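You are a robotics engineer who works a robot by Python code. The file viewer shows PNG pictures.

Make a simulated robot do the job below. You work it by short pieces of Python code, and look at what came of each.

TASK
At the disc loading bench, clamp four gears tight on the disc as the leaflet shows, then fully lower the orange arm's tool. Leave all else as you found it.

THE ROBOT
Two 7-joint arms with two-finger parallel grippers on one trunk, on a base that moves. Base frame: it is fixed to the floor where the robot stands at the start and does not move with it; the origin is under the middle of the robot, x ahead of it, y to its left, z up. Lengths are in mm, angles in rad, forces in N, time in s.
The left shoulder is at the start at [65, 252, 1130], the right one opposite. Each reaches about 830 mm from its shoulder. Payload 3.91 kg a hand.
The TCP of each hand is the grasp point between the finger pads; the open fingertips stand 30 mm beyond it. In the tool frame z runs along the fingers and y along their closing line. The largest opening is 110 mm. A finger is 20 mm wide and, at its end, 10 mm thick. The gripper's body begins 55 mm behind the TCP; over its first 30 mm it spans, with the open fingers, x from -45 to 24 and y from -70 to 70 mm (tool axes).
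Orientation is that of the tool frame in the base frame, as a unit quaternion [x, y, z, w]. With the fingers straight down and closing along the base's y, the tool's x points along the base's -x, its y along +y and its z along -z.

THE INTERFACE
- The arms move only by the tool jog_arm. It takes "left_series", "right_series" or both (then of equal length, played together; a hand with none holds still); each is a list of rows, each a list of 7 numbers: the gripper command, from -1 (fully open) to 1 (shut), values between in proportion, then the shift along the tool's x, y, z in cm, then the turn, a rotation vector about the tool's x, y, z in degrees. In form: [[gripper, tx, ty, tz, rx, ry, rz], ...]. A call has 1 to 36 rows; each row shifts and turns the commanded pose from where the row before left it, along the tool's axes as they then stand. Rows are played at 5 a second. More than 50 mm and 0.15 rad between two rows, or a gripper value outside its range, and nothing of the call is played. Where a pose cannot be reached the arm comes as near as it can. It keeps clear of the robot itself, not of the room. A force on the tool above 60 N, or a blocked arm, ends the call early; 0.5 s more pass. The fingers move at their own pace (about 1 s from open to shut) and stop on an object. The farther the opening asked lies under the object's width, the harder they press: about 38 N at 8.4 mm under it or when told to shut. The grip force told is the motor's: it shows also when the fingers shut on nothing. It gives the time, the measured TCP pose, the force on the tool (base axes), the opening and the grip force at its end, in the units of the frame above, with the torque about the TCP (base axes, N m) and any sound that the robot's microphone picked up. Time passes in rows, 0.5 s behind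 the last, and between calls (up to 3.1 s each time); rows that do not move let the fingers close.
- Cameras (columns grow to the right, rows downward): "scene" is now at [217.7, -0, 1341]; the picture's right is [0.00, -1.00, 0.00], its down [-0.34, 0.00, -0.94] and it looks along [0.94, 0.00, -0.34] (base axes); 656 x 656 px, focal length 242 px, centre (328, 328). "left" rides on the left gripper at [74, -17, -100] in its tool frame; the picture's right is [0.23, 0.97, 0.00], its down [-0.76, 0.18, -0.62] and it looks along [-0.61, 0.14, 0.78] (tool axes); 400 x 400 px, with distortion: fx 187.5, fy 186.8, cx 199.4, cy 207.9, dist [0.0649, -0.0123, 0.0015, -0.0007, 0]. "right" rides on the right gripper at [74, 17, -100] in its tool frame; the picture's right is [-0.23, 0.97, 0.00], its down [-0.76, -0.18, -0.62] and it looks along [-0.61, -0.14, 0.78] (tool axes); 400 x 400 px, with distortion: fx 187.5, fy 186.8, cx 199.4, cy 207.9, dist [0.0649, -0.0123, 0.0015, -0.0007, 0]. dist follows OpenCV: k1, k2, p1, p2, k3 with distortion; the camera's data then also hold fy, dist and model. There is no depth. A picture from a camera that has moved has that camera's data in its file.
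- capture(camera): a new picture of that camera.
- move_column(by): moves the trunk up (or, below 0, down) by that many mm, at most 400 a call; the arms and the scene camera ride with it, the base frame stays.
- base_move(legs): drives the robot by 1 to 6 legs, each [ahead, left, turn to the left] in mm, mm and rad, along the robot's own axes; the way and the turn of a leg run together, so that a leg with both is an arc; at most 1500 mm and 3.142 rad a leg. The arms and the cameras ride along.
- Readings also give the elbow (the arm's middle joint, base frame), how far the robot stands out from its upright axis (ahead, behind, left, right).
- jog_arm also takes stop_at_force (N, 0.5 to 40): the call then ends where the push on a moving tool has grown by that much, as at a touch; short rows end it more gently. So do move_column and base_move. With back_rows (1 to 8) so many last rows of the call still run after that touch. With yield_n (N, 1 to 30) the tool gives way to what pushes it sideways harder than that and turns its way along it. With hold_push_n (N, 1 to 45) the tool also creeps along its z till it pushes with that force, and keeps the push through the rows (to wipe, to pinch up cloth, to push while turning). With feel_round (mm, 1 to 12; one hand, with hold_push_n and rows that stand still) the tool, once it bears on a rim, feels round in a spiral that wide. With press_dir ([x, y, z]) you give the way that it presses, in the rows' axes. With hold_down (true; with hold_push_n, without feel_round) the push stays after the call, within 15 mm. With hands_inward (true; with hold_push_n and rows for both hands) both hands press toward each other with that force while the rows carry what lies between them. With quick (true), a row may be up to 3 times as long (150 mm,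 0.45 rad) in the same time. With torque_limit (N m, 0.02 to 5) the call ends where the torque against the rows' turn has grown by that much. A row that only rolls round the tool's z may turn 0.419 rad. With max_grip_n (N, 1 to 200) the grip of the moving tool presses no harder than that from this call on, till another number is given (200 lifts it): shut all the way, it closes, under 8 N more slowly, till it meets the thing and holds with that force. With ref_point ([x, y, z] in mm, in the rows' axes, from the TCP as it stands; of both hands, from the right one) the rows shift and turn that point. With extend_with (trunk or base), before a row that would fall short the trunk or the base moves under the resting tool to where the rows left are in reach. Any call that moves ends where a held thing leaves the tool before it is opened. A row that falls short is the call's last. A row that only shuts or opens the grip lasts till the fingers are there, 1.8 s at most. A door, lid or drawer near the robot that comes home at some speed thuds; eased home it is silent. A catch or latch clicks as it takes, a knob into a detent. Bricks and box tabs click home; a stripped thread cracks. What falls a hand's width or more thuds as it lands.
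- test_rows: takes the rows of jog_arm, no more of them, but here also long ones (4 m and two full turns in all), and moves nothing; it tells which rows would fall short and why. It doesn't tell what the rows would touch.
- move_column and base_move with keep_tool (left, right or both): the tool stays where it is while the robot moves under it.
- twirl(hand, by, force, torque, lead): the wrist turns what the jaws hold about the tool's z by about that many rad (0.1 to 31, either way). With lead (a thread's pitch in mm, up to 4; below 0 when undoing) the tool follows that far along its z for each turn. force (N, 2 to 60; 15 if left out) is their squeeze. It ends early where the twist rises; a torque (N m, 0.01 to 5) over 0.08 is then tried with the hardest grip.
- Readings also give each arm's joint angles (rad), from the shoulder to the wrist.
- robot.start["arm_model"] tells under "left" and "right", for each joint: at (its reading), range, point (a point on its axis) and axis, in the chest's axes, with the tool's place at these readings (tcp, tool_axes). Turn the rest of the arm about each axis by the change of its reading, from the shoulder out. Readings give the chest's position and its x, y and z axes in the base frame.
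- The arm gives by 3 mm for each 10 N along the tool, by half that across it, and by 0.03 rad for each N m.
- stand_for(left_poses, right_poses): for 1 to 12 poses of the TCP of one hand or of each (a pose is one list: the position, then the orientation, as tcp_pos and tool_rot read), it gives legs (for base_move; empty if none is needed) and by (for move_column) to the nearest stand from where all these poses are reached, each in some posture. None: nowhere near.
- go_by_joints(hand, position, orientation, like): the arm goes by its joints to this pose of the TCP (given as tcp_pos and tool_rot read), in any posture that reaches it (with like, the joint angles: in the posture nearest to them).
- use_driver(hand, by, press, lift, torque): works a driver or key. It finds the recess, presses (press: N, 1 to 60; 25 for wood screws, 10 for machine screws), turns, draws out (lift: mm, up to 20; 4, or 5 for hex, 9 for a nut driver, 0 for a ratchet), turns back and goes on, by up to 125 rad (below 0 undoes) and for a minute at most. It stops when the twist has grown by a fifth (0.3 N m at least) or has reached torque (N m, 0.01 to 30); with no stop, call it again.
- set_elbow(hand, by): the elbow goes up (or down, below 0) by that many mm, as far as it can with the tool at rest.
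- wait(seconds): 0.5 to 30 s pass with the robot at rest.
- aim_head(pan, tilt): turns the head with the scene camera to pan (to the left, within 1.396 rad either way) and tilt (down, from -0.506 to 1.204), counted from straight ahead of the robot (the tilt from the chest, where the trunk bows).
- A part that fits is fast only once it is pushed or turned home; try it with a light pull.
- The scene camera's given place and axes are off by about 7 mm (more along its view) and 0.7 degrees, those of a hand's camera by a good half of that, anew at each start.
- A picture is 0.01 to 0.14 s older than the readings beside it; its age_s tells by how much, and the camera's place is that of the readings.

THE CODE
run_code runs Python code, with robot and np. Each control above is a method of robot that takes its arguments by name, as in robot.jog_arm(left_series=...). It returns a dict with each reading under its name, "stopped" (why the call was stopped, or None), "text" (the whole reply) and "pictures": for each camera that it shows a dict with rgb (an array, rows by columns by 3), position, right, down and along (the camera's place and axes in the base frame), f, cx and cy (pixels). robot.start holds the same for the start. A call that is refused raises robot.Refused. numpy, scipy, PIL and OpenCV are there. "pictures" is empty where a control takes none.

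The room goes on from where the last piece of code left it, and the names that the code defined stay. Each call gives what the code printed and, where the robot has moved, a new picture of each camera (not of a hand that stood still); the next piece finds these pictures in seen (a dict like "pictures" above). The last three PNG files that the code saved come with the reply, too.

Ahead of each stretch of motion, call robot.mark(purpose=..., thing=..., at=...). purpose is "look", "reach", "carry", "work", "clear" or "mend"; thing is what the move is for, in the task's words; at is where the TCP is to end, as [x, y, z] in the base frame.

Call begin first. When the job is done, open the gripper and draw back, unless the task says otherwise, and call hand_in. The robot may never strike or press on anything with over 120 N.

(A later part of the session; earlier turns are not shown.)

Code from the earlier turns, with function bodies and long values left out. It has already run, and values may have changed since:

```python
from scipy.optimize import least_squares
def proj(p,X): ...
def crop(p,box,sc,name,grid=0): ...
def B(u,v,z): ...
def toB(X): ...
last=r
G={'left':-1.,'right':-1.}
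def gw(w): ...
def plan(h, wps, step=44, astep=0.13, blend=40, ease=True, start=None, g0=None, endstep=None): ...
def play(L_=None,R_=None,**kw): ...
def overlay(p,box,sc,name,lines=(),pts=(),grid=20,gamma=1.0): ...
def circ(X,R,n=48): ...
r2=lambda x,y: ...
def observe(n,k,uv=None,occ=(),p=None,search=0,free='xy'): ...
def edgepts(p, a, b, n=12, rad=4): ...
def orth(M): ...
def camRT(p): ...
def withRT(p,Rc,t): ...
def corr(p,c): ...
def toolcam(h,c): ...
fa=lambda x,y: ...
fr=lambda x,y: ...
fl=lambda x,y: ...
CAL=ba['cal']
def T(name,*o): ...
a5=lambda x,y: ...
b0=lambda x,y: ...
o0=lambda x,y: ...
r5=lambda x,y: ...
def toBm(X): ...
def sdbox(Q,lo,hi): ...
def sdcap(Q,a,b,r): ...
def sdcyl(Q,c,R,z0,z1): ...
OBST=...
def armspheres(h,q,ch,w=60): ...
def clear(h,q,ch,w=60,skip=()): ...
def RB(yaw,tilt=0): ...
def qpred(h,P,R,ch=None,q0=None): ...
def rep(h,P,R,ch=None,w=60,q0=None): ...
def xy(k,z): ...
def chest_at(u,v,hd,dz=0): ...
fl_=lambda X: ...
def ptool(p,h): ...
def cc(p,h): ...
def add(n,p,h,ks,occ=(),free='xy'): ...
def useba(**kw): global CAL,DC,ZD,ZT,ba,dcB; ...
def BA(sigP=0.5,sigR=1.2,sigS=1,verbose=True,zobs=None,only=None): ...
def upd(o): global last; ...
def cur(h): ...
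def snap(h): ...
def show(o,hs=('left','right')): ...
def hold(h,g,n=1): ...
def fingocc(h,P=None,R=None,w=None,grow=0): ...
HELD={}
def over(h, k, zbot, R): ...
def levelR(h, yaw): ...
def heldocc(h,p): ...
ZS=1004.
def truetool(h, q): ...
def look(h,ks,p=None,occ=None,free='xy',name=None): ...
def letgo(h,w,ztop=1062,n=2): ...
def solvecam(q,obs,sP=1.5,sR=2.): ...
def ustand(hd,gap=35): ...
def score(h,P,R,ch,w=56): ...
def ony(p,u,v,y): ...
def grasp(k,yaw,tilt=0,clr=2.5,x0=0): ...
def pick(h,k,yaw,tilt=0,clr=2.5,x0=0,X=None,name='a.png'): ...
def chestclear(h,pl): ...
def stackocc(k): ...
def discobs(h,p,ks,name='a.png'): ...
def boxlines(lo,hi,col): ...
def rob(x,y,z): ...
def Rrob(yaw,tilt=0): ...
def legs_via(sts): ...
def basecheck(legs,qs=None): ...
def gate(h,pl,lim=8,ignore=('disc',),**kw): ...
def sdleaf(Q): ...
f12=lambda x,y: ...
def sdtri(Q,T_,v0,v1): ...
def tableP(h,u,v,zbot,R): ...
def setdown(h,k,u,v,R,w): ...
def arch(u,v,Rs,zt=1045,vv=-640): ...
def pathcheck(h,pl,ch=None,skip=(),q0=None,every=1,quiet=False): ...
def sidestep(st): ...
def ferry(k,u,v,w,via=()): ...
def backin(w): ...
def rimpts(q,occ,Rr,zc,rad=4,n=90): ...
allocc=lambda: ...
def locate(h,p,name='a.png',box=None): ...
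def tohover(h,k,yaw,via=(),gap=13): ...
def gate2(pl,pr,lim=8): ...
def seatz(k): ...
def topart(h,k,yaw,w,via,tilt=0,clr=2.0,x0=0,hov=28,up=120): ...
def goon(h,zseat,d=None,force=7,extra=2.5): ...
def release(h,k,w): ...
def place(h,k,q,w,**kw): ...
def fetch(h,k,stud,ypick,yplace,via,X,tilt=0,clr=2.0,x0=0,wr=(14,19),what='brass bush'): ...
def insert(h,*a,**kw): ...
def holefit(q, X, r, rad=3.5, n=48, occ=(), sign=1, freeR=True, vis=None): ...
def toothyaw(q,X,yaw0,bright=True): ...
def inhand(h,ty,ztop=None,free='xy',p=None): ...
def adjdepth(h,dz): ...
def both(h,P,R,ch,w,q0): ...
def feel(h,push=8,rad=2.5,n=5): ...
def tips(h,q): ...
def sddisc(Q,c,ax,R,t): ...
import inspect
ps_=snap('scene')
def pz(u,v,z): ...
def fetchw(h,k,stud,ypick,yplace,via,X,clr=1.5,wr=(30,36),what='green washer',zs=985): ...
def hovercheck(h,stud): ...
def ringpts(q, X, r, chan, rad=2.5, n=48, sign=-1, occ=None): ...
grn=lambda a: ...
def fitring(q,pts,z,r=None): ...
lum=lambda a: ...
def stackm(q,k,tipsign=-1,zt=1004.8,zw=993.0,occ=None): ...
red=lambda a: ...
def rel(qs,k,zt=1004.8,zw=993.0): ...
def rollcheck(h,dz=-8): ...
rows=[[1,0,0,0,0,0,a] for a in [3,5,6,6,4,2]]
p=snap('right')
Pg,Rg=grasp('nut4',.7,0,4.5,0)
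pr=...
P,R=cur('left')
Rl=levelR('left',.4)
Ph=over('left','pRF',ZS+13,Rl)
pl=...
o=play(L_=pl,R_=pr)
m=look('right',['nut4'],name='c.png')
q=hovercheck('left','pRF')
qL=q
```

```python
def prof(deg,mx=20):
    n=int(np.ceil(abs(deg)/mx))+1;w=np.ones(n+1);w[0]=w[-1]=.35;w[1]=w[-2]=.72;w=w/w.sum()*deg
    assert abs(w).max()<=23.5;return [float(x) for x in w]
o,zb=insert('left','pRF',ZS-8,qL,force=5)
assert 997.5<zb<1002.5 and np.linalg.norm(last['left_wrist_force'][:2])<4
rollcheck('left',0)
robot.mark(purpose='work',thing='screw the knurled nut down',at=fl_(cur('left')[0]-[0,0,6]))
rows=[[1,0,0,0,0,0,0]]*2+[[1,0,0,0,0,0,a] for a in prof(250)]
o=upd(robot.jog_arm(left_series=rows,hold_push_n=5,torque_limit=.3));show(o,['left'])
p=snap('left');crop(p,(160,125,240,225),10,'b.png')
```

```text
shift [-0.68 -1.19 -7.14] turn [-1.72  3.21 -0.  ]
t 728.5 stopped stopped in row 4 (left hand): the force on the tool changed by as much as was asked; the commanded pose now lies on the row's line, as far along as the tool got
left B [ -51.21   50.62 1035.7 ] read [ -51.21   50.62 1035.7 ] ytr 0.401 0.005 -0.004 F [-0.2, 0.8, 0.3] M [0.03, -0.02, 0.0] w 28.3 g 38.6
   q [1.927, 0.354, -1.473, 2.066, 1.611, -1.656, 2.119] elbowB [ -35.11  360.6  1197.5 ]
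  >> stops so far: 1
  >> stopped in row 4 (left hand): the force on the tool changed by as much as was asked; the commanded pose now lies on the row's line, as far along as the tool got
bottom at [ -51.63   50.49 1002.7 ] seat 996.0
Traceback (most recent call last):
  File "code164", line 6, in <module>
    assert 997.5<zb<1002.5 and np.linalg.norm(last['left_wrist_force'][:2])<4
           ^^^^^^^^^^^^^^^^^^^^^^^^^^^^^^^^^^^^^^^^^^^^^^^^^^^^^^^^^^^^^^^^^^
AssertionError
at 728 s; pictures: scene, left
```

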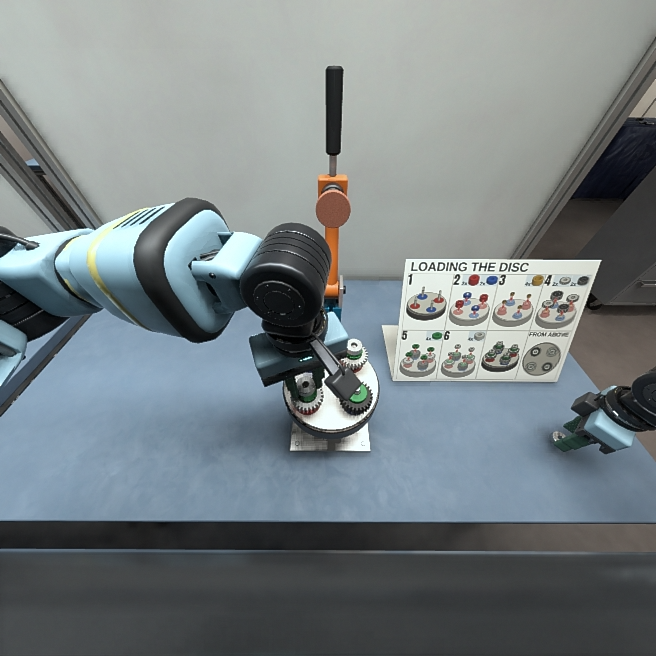

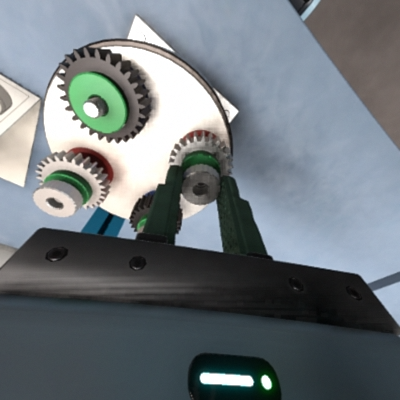

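```python
p=snap('left');q=locate('left',p,name='c.png');tips('left',q)
Pt,Rt=truetool('left',q);hd=HELD['left'];X=Pt+Rt.apply(hd['top']);print('nut top',toB(X),'stud',toB(xy('pRF',ZS)),'tcp',toB(Pt),toB(cur('left')[0]))
overlay(q,(160,125,240,215),11,'b.png',[(circ(X,14.4),'cyan'),(circ(xy('pRF',993.5),17),'yellow'),(circ(xy('pRF',1004.8),4.1),'lime')],grid=0,gamma=.8)
```

```text
rim 36 corr [ 0.22  0.28 -0.65  0.58  1.05  0.77] med res 0.08 world [-0.28  0.07  0.68]
circle [  30.23  -31.05 1004.  ] r 6.38 n 23 med 0.14
   tip pRB off [-1.44  0.24  0.  ]
circle [ -49.61  -31.21 1004.  ] r 4.18 n 32 med 0.11
   tip pBF off [ 0.31 -0.44  0.  ]
nut top [ -49.5    51.07 1016.57] stud [ -49.51   50.77 1004.  ] tcp [ -49.     51.23 1035.07] [ -48.6    51.09 1034.43]
at 728 s; pictures: c.png, b.png
```

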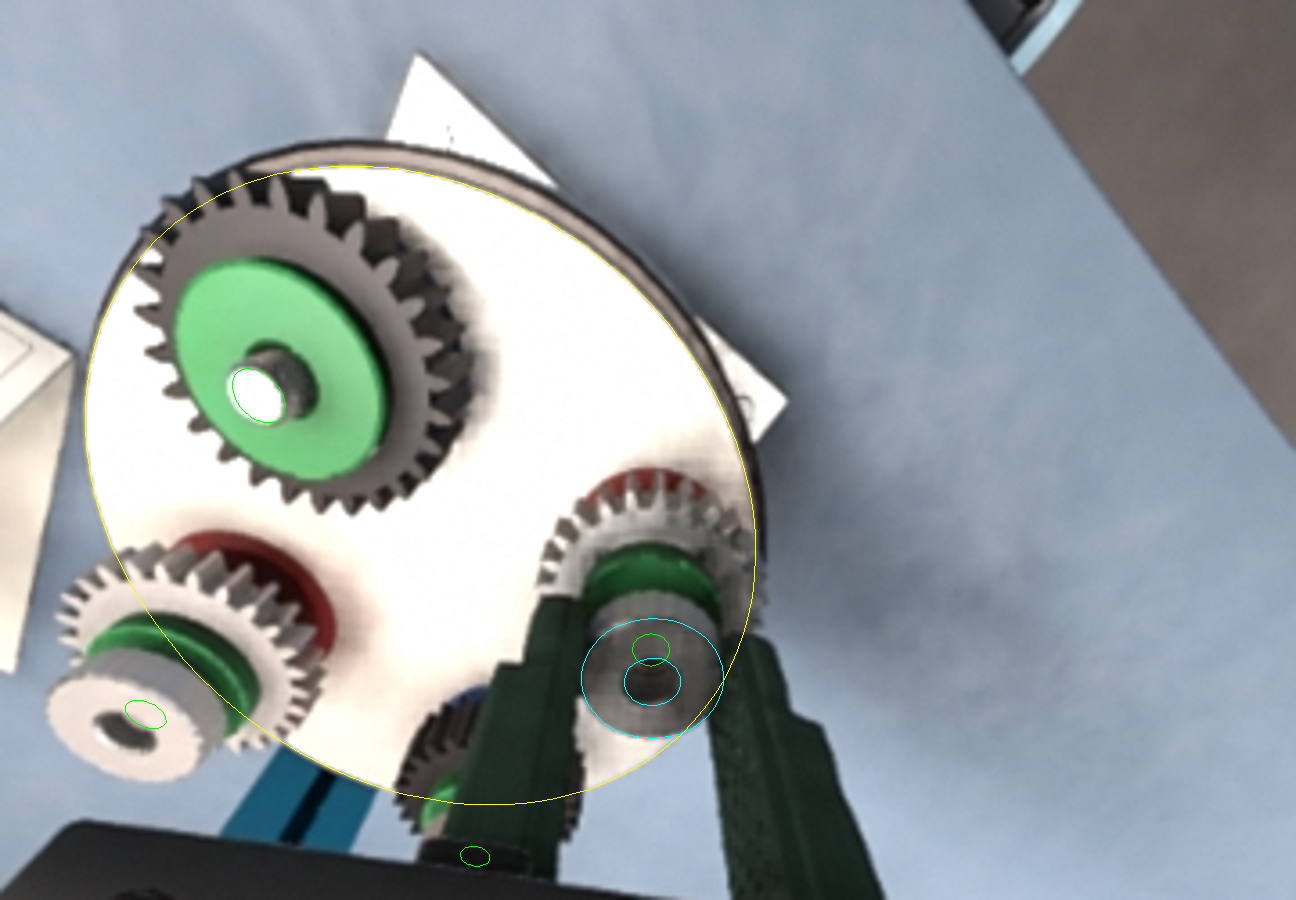

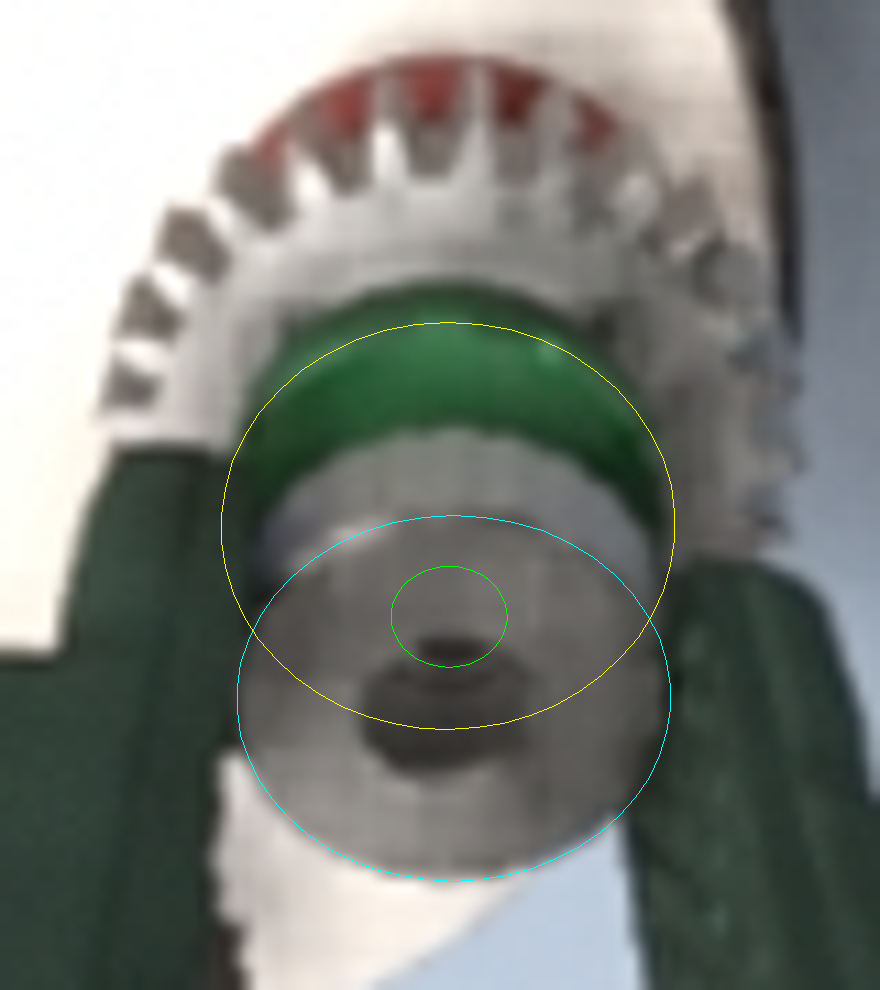

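```python
rollcheck('left',0)
robot.mark(purpose='work',thing='screw the knurled nut down',at=fl_(cur('left')[0]-[0,0,6]))
rows=[[1,0,0,0,0,0,0]]*2+[[1,0,0,0,0,0,a] for a in prof(250)]
o=upd(robot.jog_arm(left_series=rows,hold_push_n=5,torque_limit=.3));show(o,['left'])
p=snap('left');crop(p,(160,125,240,225),10,'b.png')
```

```text
roll {'disc': (-2, 'fing', np.float64(-2.8))}
t 732.5 stopped None
left B [ -50.32   52.51 1032.2 ] read [ -50.32   52.51 1032.2 ] ytr 2.317 -0.001 0.002 F [0.2, 3.1, 4.8] M [0.0, 0.03, 0.02] w 28.3 g 38.3
   q [1.841, 0.344, -1.393, 2.063, 1.571, -1.74, -2.248] elbowB [ -34.67  355.47 1169.2 ]
  >> stops so far: 1
at 732 s; pictures: scene, left, b.png
```

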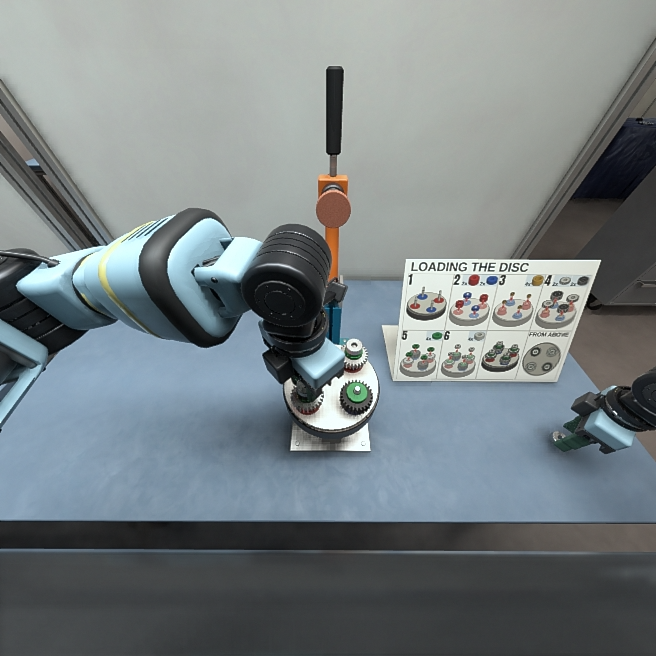

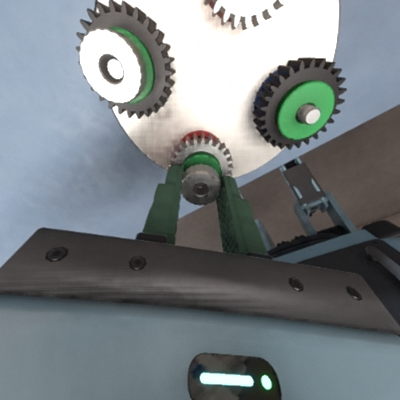

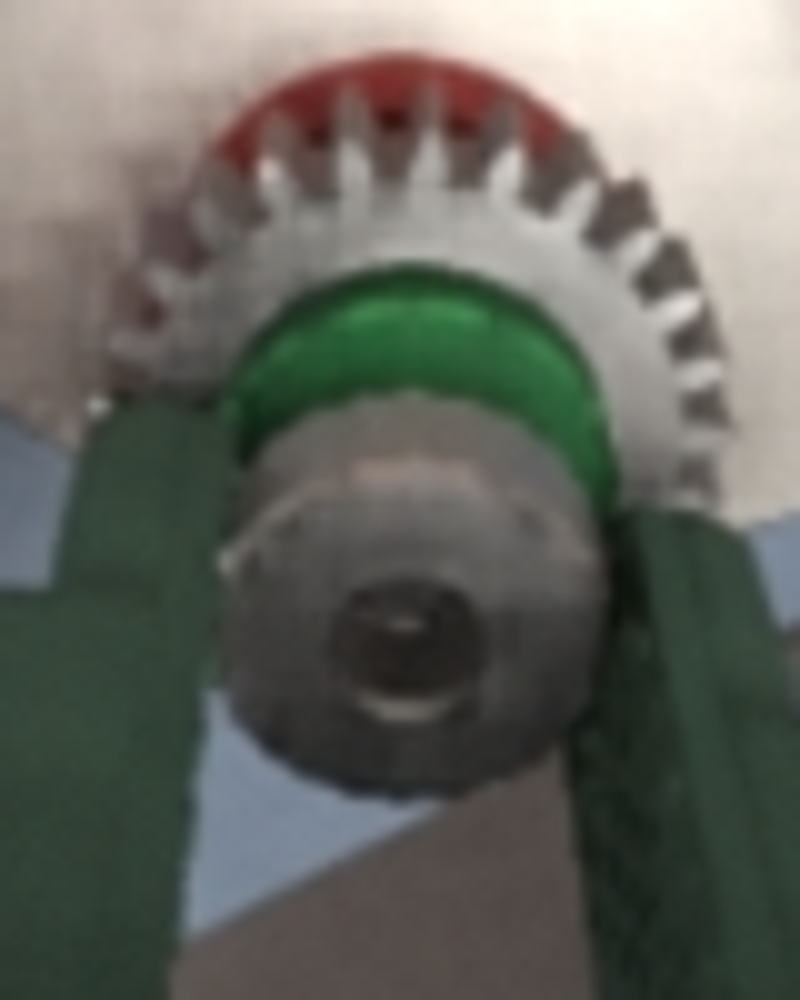

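```python
def back(h,deg):
    P,R=cur(h);F=np.array(last[h+'_wrist_force'],float);d=np.r_[np.clip(F[:2]*.12,-.6,.6)*(np.linalg.norm(F[:2])>2),np.clip(F[2]*.2,-.8,.8)*(abs(F[2])>2)]
    dt=R.inv().apply(d)/10;g=gw(41);pf=prof(-deg)
    rows=[[g,0,0,0,0,0,0]]+[[g,*(fl_(dt*1000)[i]/1000 if j==0 else 0 for i in range(3)),0,0,a] for j,a in enumerate(pf)]+[[1,0,0,0,0,0,0]]
    o=upd(robot.jog_arm(**{h+'_series':rows}));G[h]=1;return o
def fwd(h,deg,lim=.25):
    rows=[[1,0,0,a/360*.15,0,0,a] for a in prof(deg)]
    return upd(robot.jog_arm(**{h+'_series':rows},torque_limit=lim))
def line(h,o): print('t',o['t'],'B',toB(last[h+'_tcp_pos']),'F',last[h+'_wrist_force'],'M',last[h+'_moment'],'w',last[h+'_width'],'q',last[h+'_joint angles'][5:],o['stopped'])
def rundown(h,n,deg=250):
    for i in range(n):
        o=back(h,deg);line(h,o)
        if o['stopped'] or not 26<last[h+'_width']<31: return o
        o=fwd(h,deg);line(h,o)
        if o['stopped'] or np.linalg.norm(last[h+'_wrist_force'])>12 or abs(last[h+'_moment'][2])>.15: return o
    return o
o=rundown('left',2)
p=snap('left');crop(p,(160,125,240,225),10,'b.png')
```

```text
t 737.2 B [ -50.34   50.39 1031.9 ] F [-1.0, 0.0, 0.0] M [0.0, 0.02, -0.06] w 28.7 q [-1.758, 2.124] None
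t 740.6 B [ -48.71   50.45 1030.4 ] F [2.8, -1.6, 0.8] M [-0.05, 0.02, 0.02] w 28.7 q [-1.733, -2.251] None
t 744.9 B [ -50.43   52.43 1031.5 ] F [0.6, -1.1, -0.9] M [0.04, -0.01, 0.05] w 28.6 q [-1.696, 2.119] None
t 748.3 B [ -49.68   51.4  1030.2 ] F [-1.0, 3.0, 2.8] M [0.04, 0.07, 0.03] w 28.6 q [-1.714, -2.248] None
at 748 s; pictures: scene, left, b.png
```

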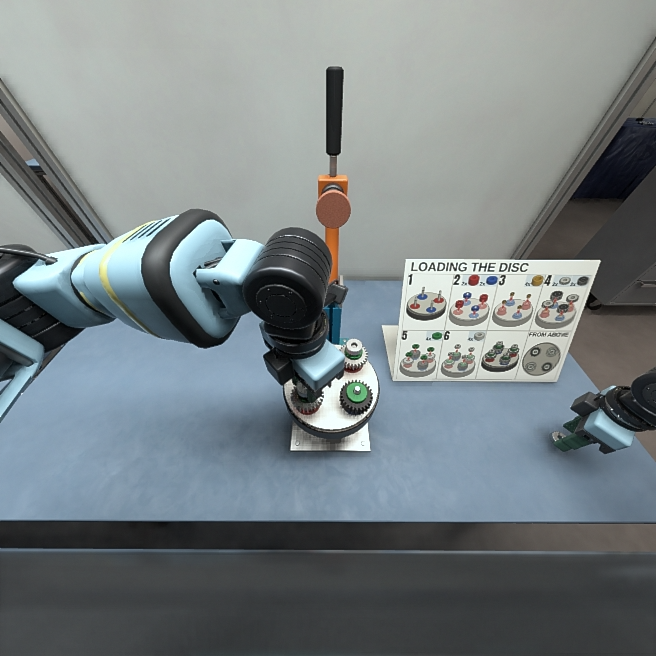

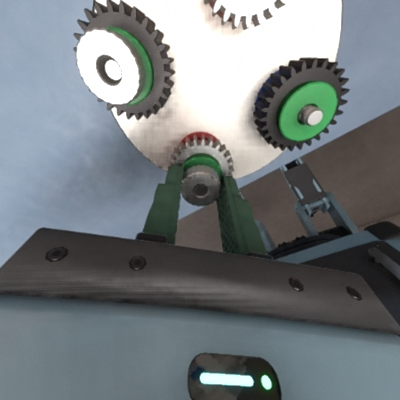

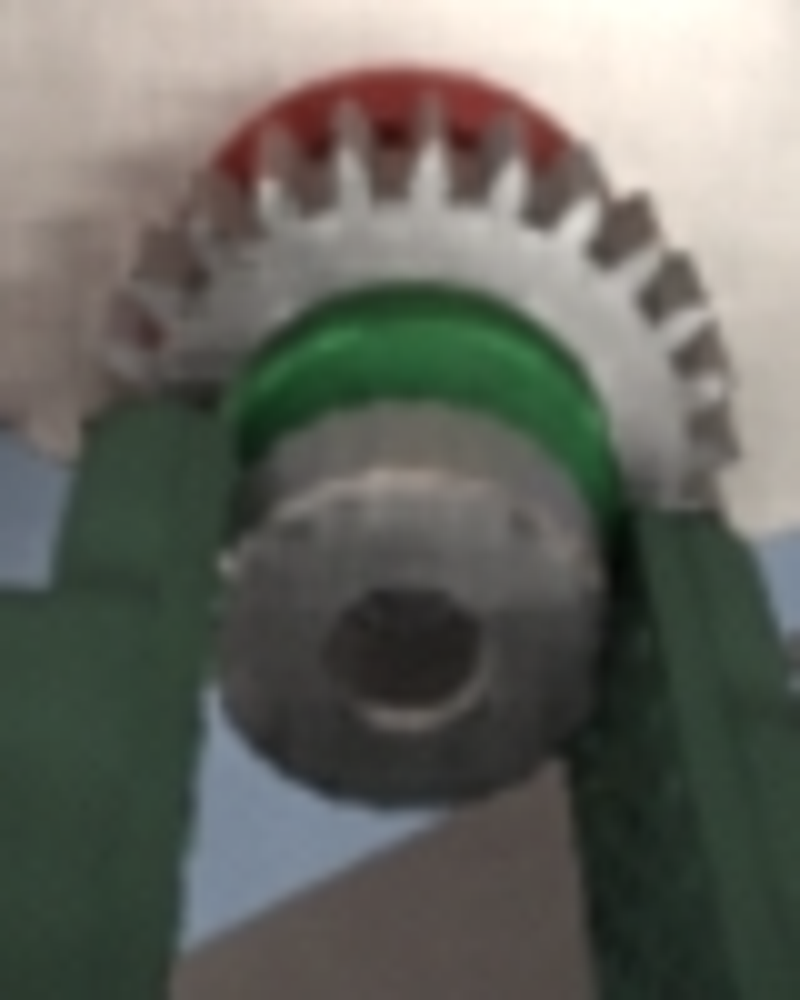

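```python
o=rundown('left',6)
p=snap('left');crop(p,(160,125,240,225),10,'b.png')
```

```text
t 752.7 B [ -50.79   51.37 1030.1 ] F [0.2, -0.4, -0.4] M [-0.03, 0.0, 0.04] w 28.6 q [-1.698, 2.119] None
t 756.1 B [ -48.98   50.69 1030.1 ] F [1.9, 1.2, 2.6] M [0.07, 0.01, 0.02] w 28.6 q [-1.707, -2.25] None
t 760.4 B [ -49.13   51.01 1029.7 ] F [1.2, -0.7, -0.8] M [-0.1, -0.04, 0.03] w 28.7 q [-1.693, 2.122] None
t 763.9 B [ -50.28   50.08 1028.  ] F [-3.6, -1.6, 0.5] M [0.0, 0.04, 0.05] w 28.7 q [-1.7, -2.255] None
t 768.2 B [ -49.59   51.29 1028.9 ] F [0.3, -1.1, -0.9] M [0.05, -0.06, -0.08] w 28.7 q [-1.702, 2.121] None
t 771.3 B [ -50.22   51.18 1028.7 ] F [-0.6, 0.7, -0.3] M [-0.01, -0.06, -0.3] w 28.5 q [-1.702, -1.449] stopped in row 13 (left hand): the torque grew by the amount asked; the commanded pose is now the measured one
at 771 s; pictures: scene, left, b.png
```

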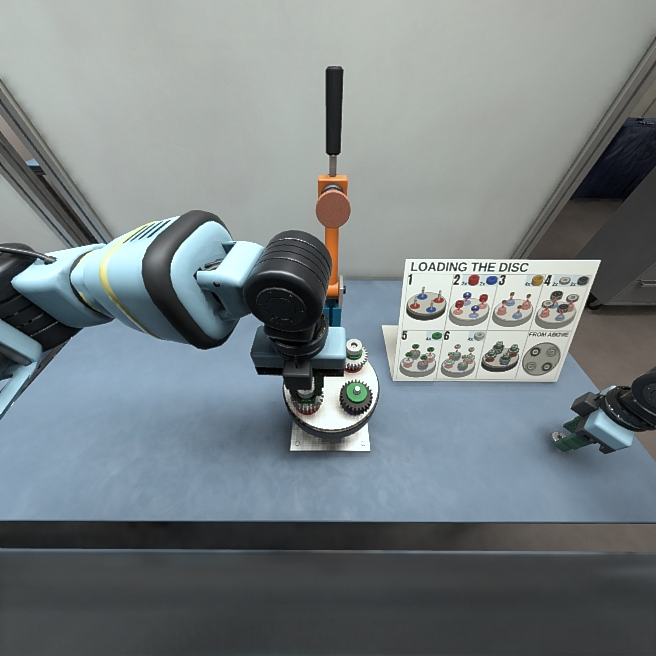

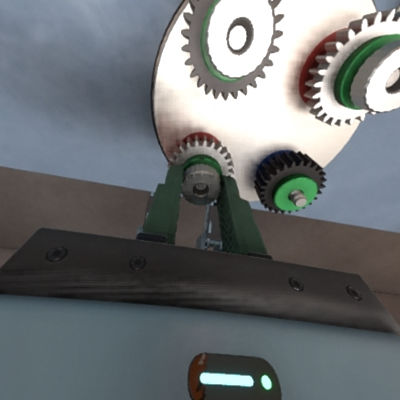

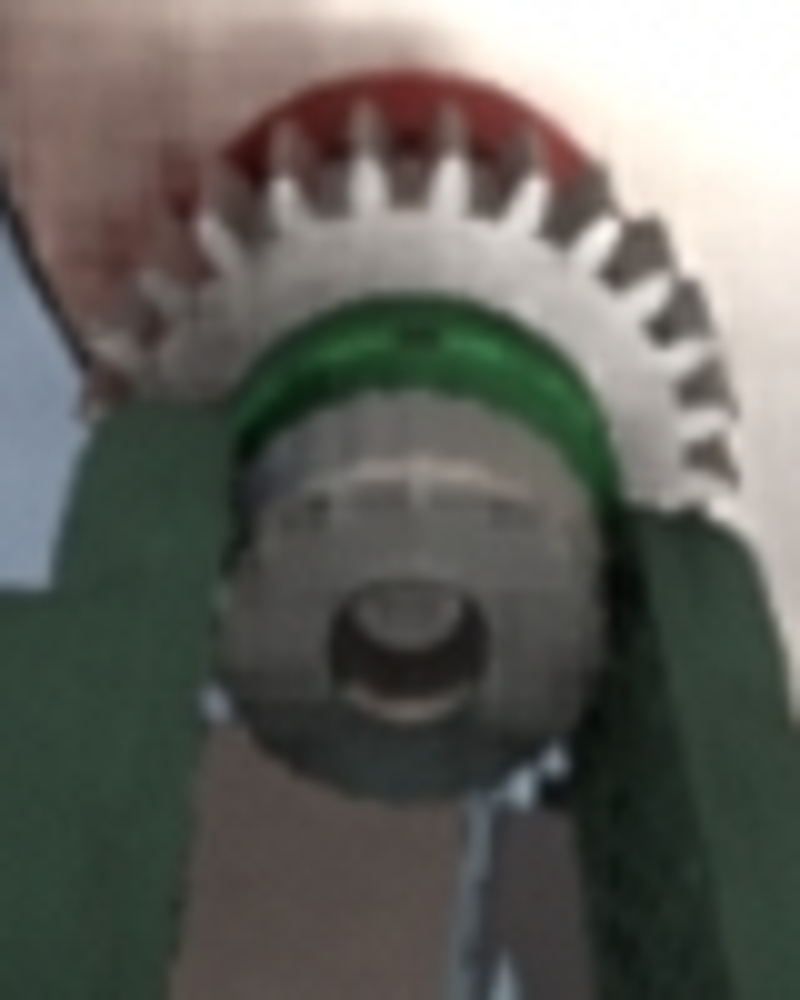

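```python
robot.mark(purpose='work',thing='tighten the knurled nut',at=fl_(cur('left')[0]))
o=upd(robot.jog_arm(left_series=[[1,0,0,0,0,0,a] for a in [3,6,8,8,8,8,7,6,4,2]]));line('left',o)
p=snap('left');crop(p,(160,125,240,225),10,'b.png')
```

```text
t 773.5 B [ -49.64   52.31 1029.  ] F [1.0, 0.2, -0.5] M [0.0, -0.06, 0.48] w 28.8 q [-1.717, -2.468] None
at 773 s; pictures: scene, left, b.png
```

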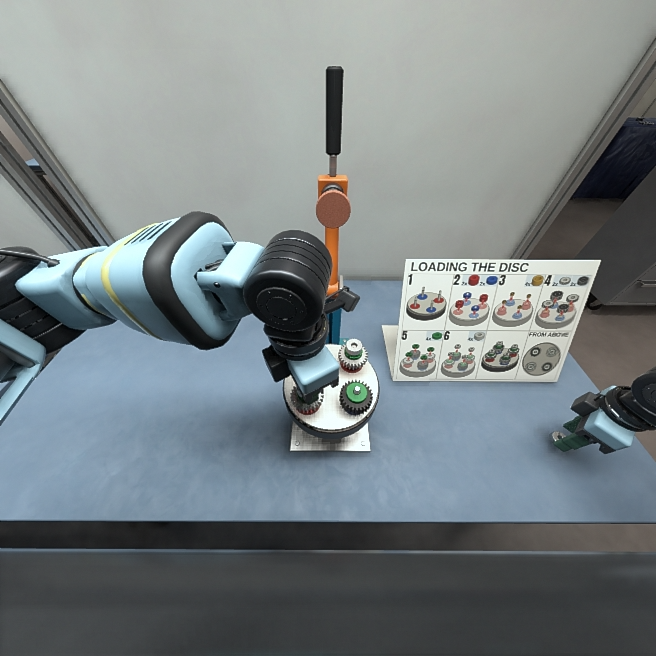

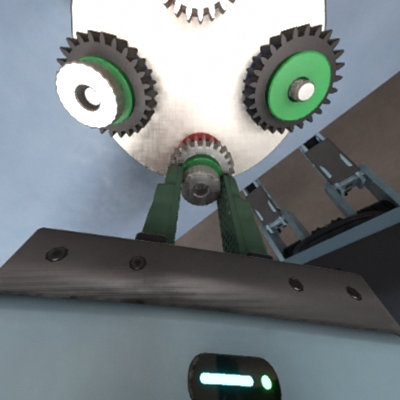

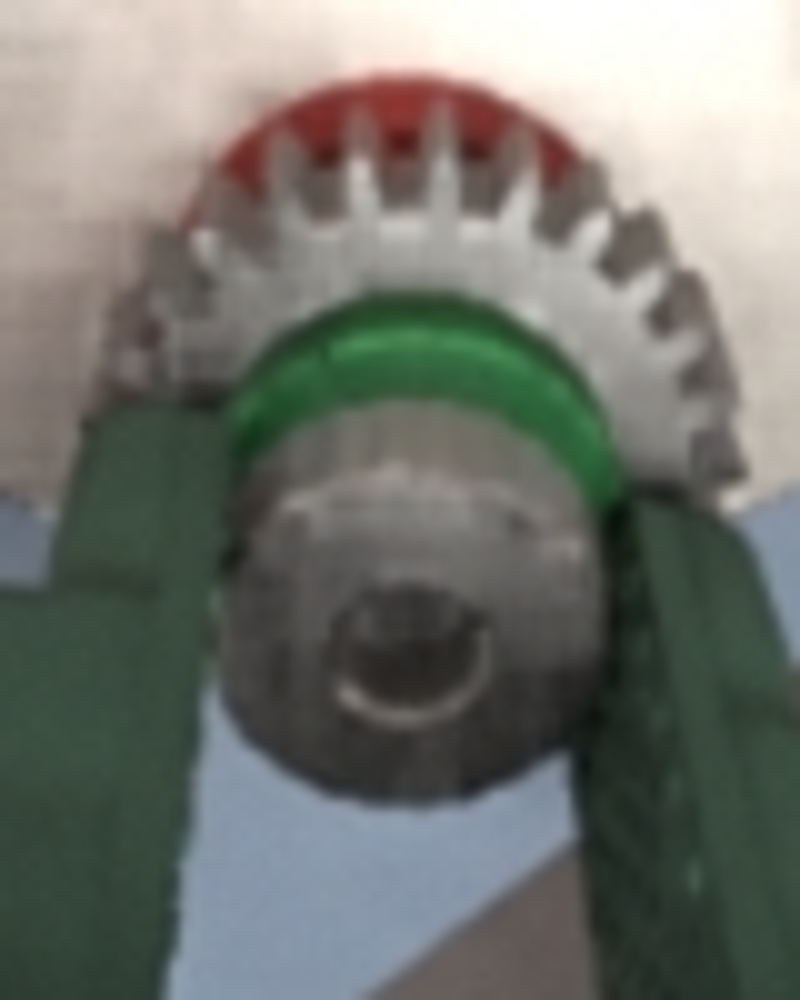

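```python
release('left','pRF',46)
sN=snap('scene')
crop(sN,(290,55,380,345),4,'a.png',grid=10)
crop(ps_,(0,0,200,200),5,'b.png',grid=10)
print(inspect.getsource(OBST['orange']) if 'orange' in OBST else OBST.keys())
print(CAL.keys())
```

```text
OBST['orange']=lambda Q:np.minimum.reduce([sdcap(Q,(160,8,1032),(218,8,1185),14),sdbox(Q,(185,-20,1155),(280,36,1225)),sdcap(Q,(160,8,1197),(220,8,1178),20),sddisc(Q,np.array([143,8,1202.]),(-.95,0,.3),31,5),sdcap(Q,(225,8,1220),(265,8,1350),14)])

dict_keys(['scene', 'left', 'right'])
at 774 s; pictures: scene, left, a.png, b.png
```

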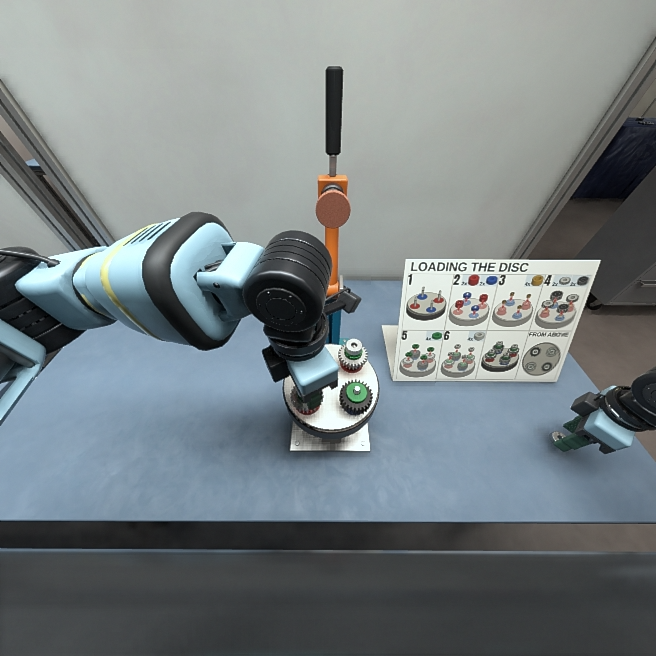

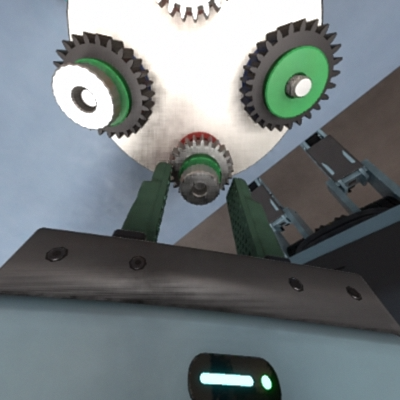

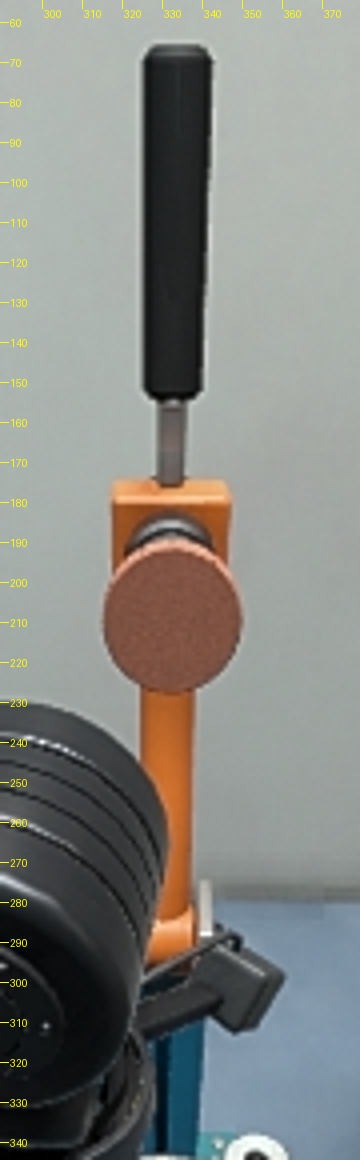

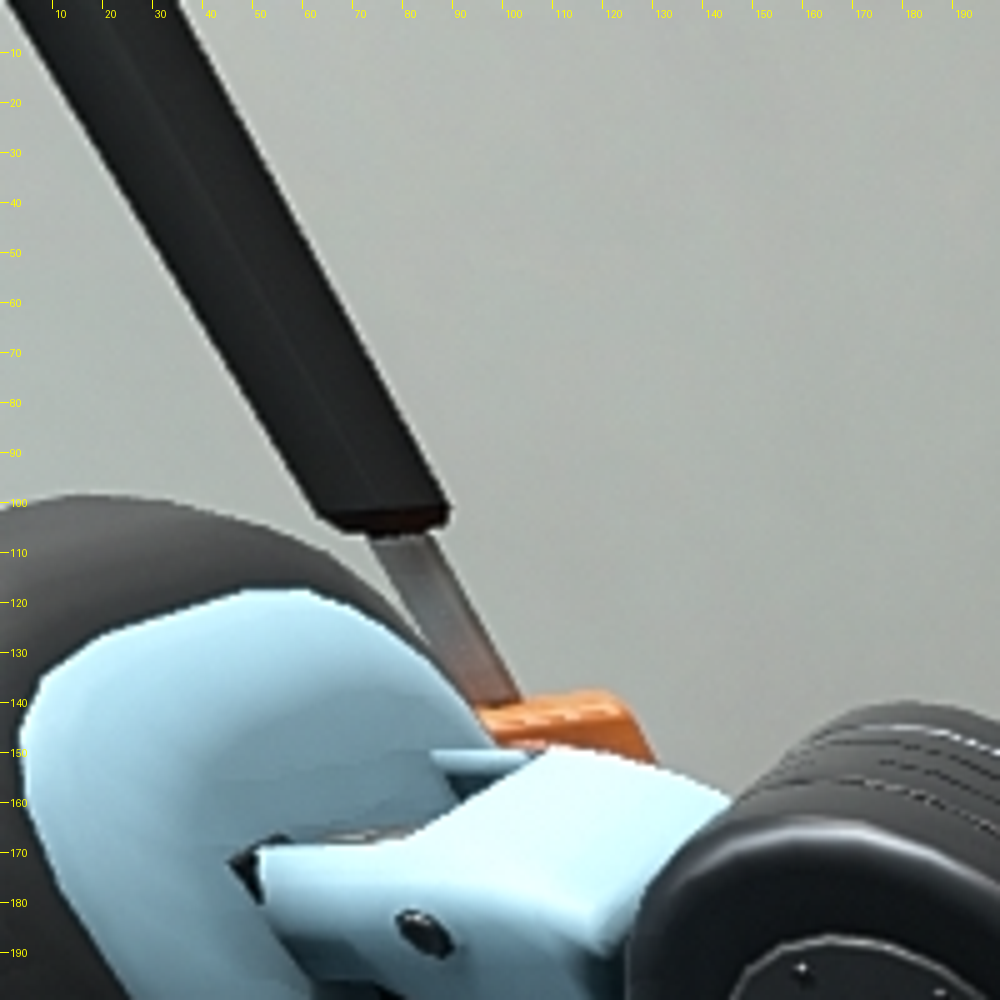

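```python
allp={}
def scan(name,v,d=0):
    if isinstance(v,dict):
        if 'rgb' in v and 'position' in v: allp.setdefault(id(v['rgb']),(name,v));return
        if d<3:
            for k,x in list(v.items()): scan(name+'.'+str(k),x,d+1)
    elif isinstance(v,(list,tuple)) and d<3 and len(v)<300:
        for i,x in enumerate(v): scan(name+'.%d'%i,x,d+1)
for k,v in list(globals().items()):
    if not k.startswith('__') and k!='allp': scan(k,v)
scan('start',robot.start)
cand=[]
for n,v in allp.values():
    X=B(245,8,1300);d=X-np.array(v['position']);N=v['rgb'].shape[0]
    if d@np.array(v['along'])<50: continue
    try: c=proj(v,X)[0]
    except Exception as e: continue
    if 0<c[0]<N and 0<c[1]<N: cand.append((n,v));print(n,N,np.round(toB(v['position'])),np.round(c))
```

```text
seen.scene 656 [-240.   21. 1364.] [335. 116.]
s.pictures.scene 656 [-374.  340. 1341.] [418. 256.]
s.pictures.right 400 [-373.   78. 1381.] [274. 397.]
s.pictures.left 400 [-299.  369. 1453.] [ 17. 347.]
P1.scene 656 [-375.  337. 1340.] [409. 252.]
P1.right 400 [-373.   78. 1381.] [274. 397.]
P1.left 400 [-299.  369. 1453.] [ 17. 347.]
last.pictures.scene 656 [-240.   21. 1364.] [335. 116.]
P2.scene 656 [-401.  320. 1289.] [328.  13.]
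P3.scene 656 [-403.  320. 1293.] [327.  16.]
P5.scene 656 [-199.   21. 1294.] [340.  44.]
ims.0 656 [-238.   21. 1361.] [335. 114.]
ims.1 656 [-238.   21. 1361.] [335. 114.]
ims.2 656 [-238.   21. 1361.] [335. 114.]
PICS.S10 656 [-208.  -20. 1299.] [13. 51.]
PICS.S12 656 [-136. -780. 1300.] [529.  52.]
PICS.S13 656 [-215.    8. 1296.] [332.  48.]
P6.scene 656 [-199.   21. 1294.] [340.  45.]
cS 656 [-182. -740. 1296.] [362.  46.]
ps_ 656 [-215.   10. 1296.] [53. 45.]
at 774 s; pictures: none, as the robot has not moved
```

```python
d_=dict(cand)
for n,f in (('cS','a.png'),('PICS.S12','b.png'),('P1.scene','c.png')):
    v=d_[n];q=corr(v,CAL['scene']);pts=proj(q,[B(160,8,1032),B(265,8,1360),B(140,8,1203)]);x0,y0=np.maximum(pts.min(0)-30,0);x1,y1=pts.max(0)+30
    b=(int(x0),int(y0),int(x1),int(y1));print(n,b,pts)
    ln=lambda a,c:np.linspace(B(*a),B(*c),10)
    overlay(q,b,6,f,[(ln((160,8,1032),(218,8,1185)),'lime'),(ln((231,8,1250),(262,8,1350)),'cyan'),(ln((160,-20,1032),(160,36,1032)),'red')],grid=10)
```

```text
cS (290, 0, 404, 208) [[327.12 178.37]
 [374.25  -4.16]
 [320.24 101.02]]
PICS.S12 (412, 0, 594, 219) [[442.94 189.07]
 [564.8   -1.95]
 [460.79 110.02]]
P1.scene (377, 196, 454, 387) [[410.97 357.93]
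 [407.42 226.31]
 [424.66 297.31]]
at 774 s; pictures: a.png, b.png, c.png
```

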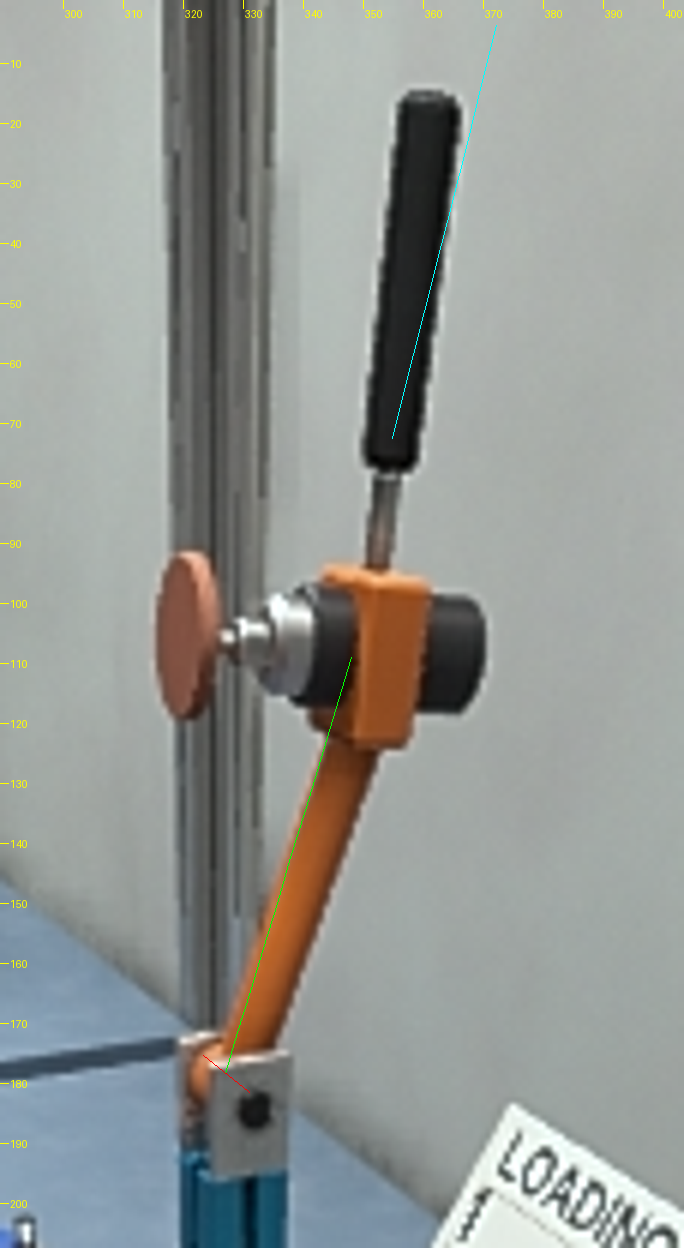

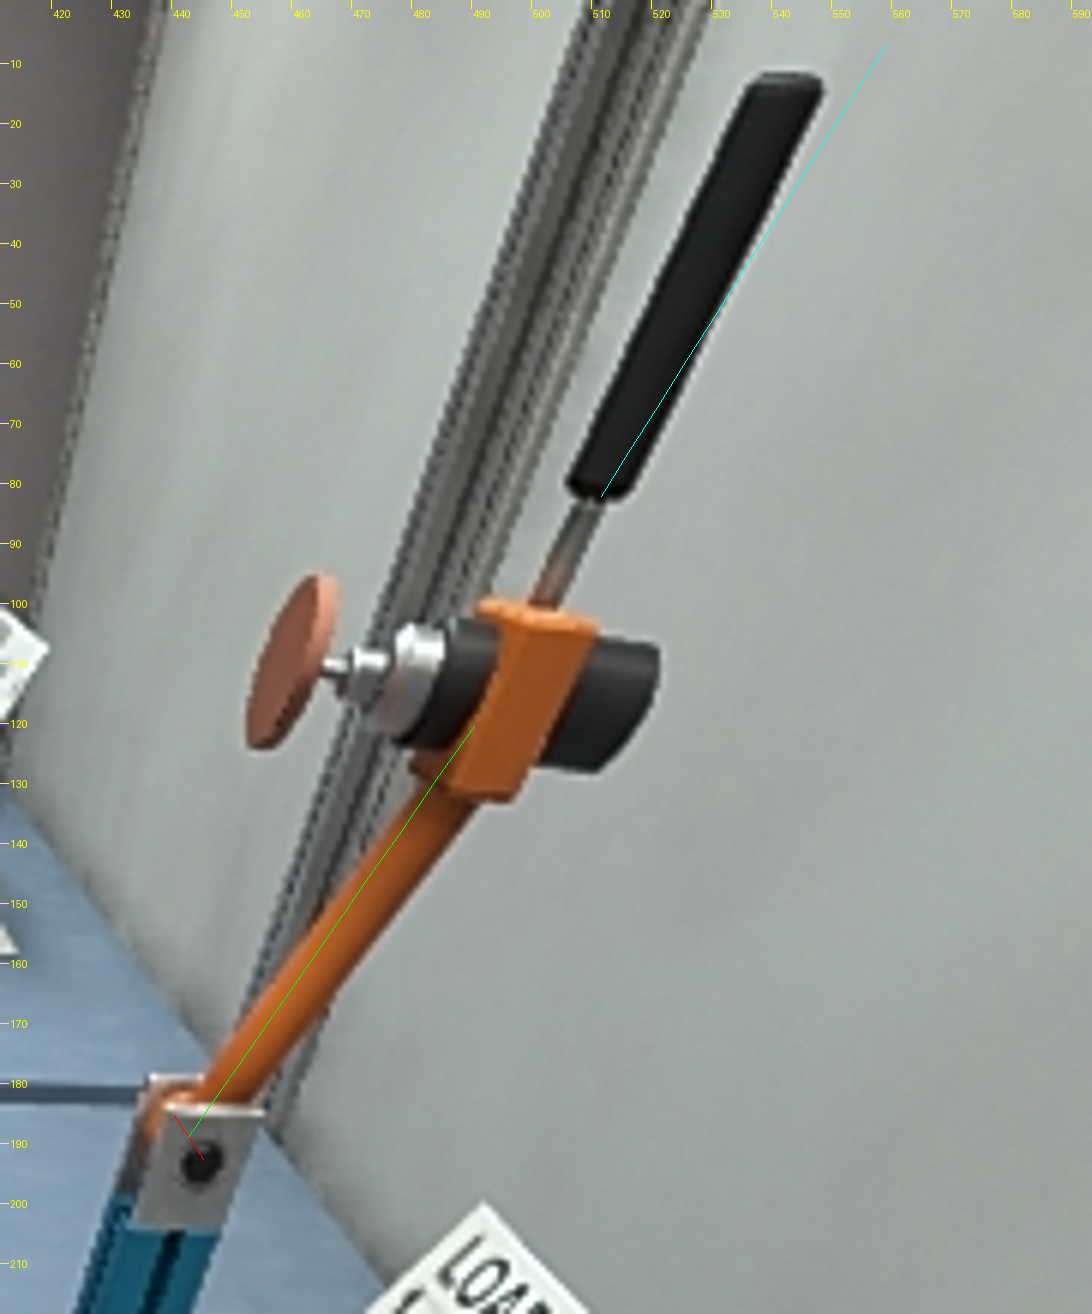

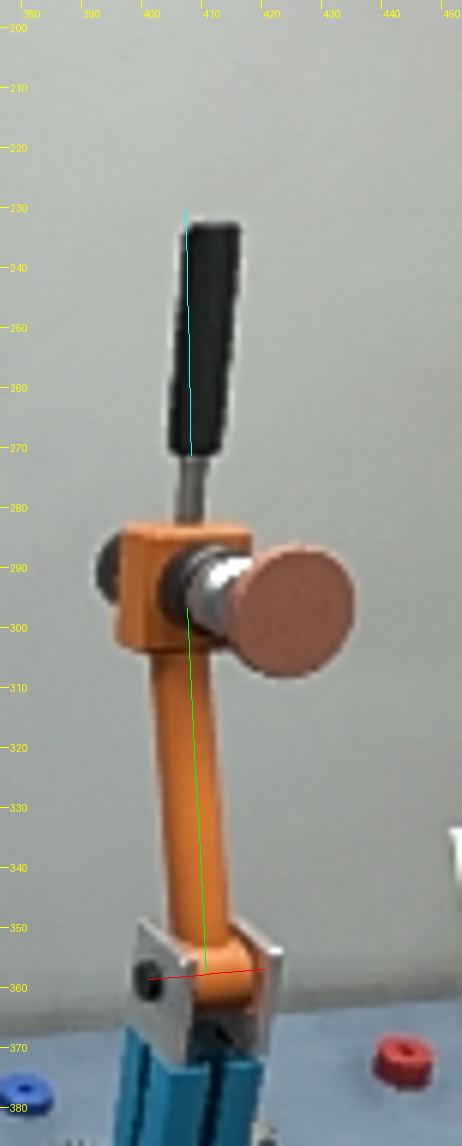

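```python
qs=[corr(d_['PICS.S12'],CAL['scene']),corr(d_['P1.scene'],CAL['scene']),corr(sN,CAL['scene'])]
obs={'top':[(542.3,12.8),(411.8,232.8),(334,67.5)],'bot':[(511.2,81.7),(408.8,271.5),(332.75,152.5)],'junc':[(502.3,100.5),(408.2,282.8),(332.25,176.3)],'grind':[(459,110.3),(425.5,297.5),(332.5,209.5)]}
OA={}
for k,v in obs.items():
    o_=least_squares(lambda X:np.concatenate([proj(q,X)[0]-uv for q,uv in zip(qs,v)]),B(220,8,1250));OA[k]=toB(o_.x);print(k,OA[k],np.round(o_.fun,1))
def atv(q,uv,v):
    o_=least_squares(lambda x:proj(q,B(x[0],v,x[1]))[0]-uv,[200,1100]);return o_.x
print('bolt R',atv(qs[0],(445,193.2),-20),'bolt L',atv(qs[1],(400.8,359),36),'motor back',atv(qs[0],(515.7,117.3),8))
print('lean',np.degrees(np.arctan2(*(OA['top']-OA['bot'])[[0,2]])))
q=qs[2]
for X,wpx in((OA['top'],17),(OA['bot'],15),(OA['grind'],34.8)): print(wpx*((B(*X)-q['position'])@q['along'])/q['f'])
```

```text
top [ 235.64    8.   1343.18] [ 0.1  0.1  0.4  0.5 -0.3 -0.2]
bot [ 229.5     7.64 1251.16] [ 0.2 -0.2  0.1 -0.4 -0.1  0.5]
junc [ 226.16    7.51 1220.16] [-0.2  0.2 -0.2  0.3  0.1 -0.4]
grind [ 136.31    8.3  1203.11] [ 0.2 -0.4 -0.1  0.1  0.1  0.3]
bolt R [ 158.98 1031.  ] bolt L [ 162.03 1030.23] motor back [ 273.46 1191.65]
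lean 3.8179860302696778
22.28929463685978
23.734346884841923
51.508636815223035
at 774 s; pictures: none, as the robot has not moved
```

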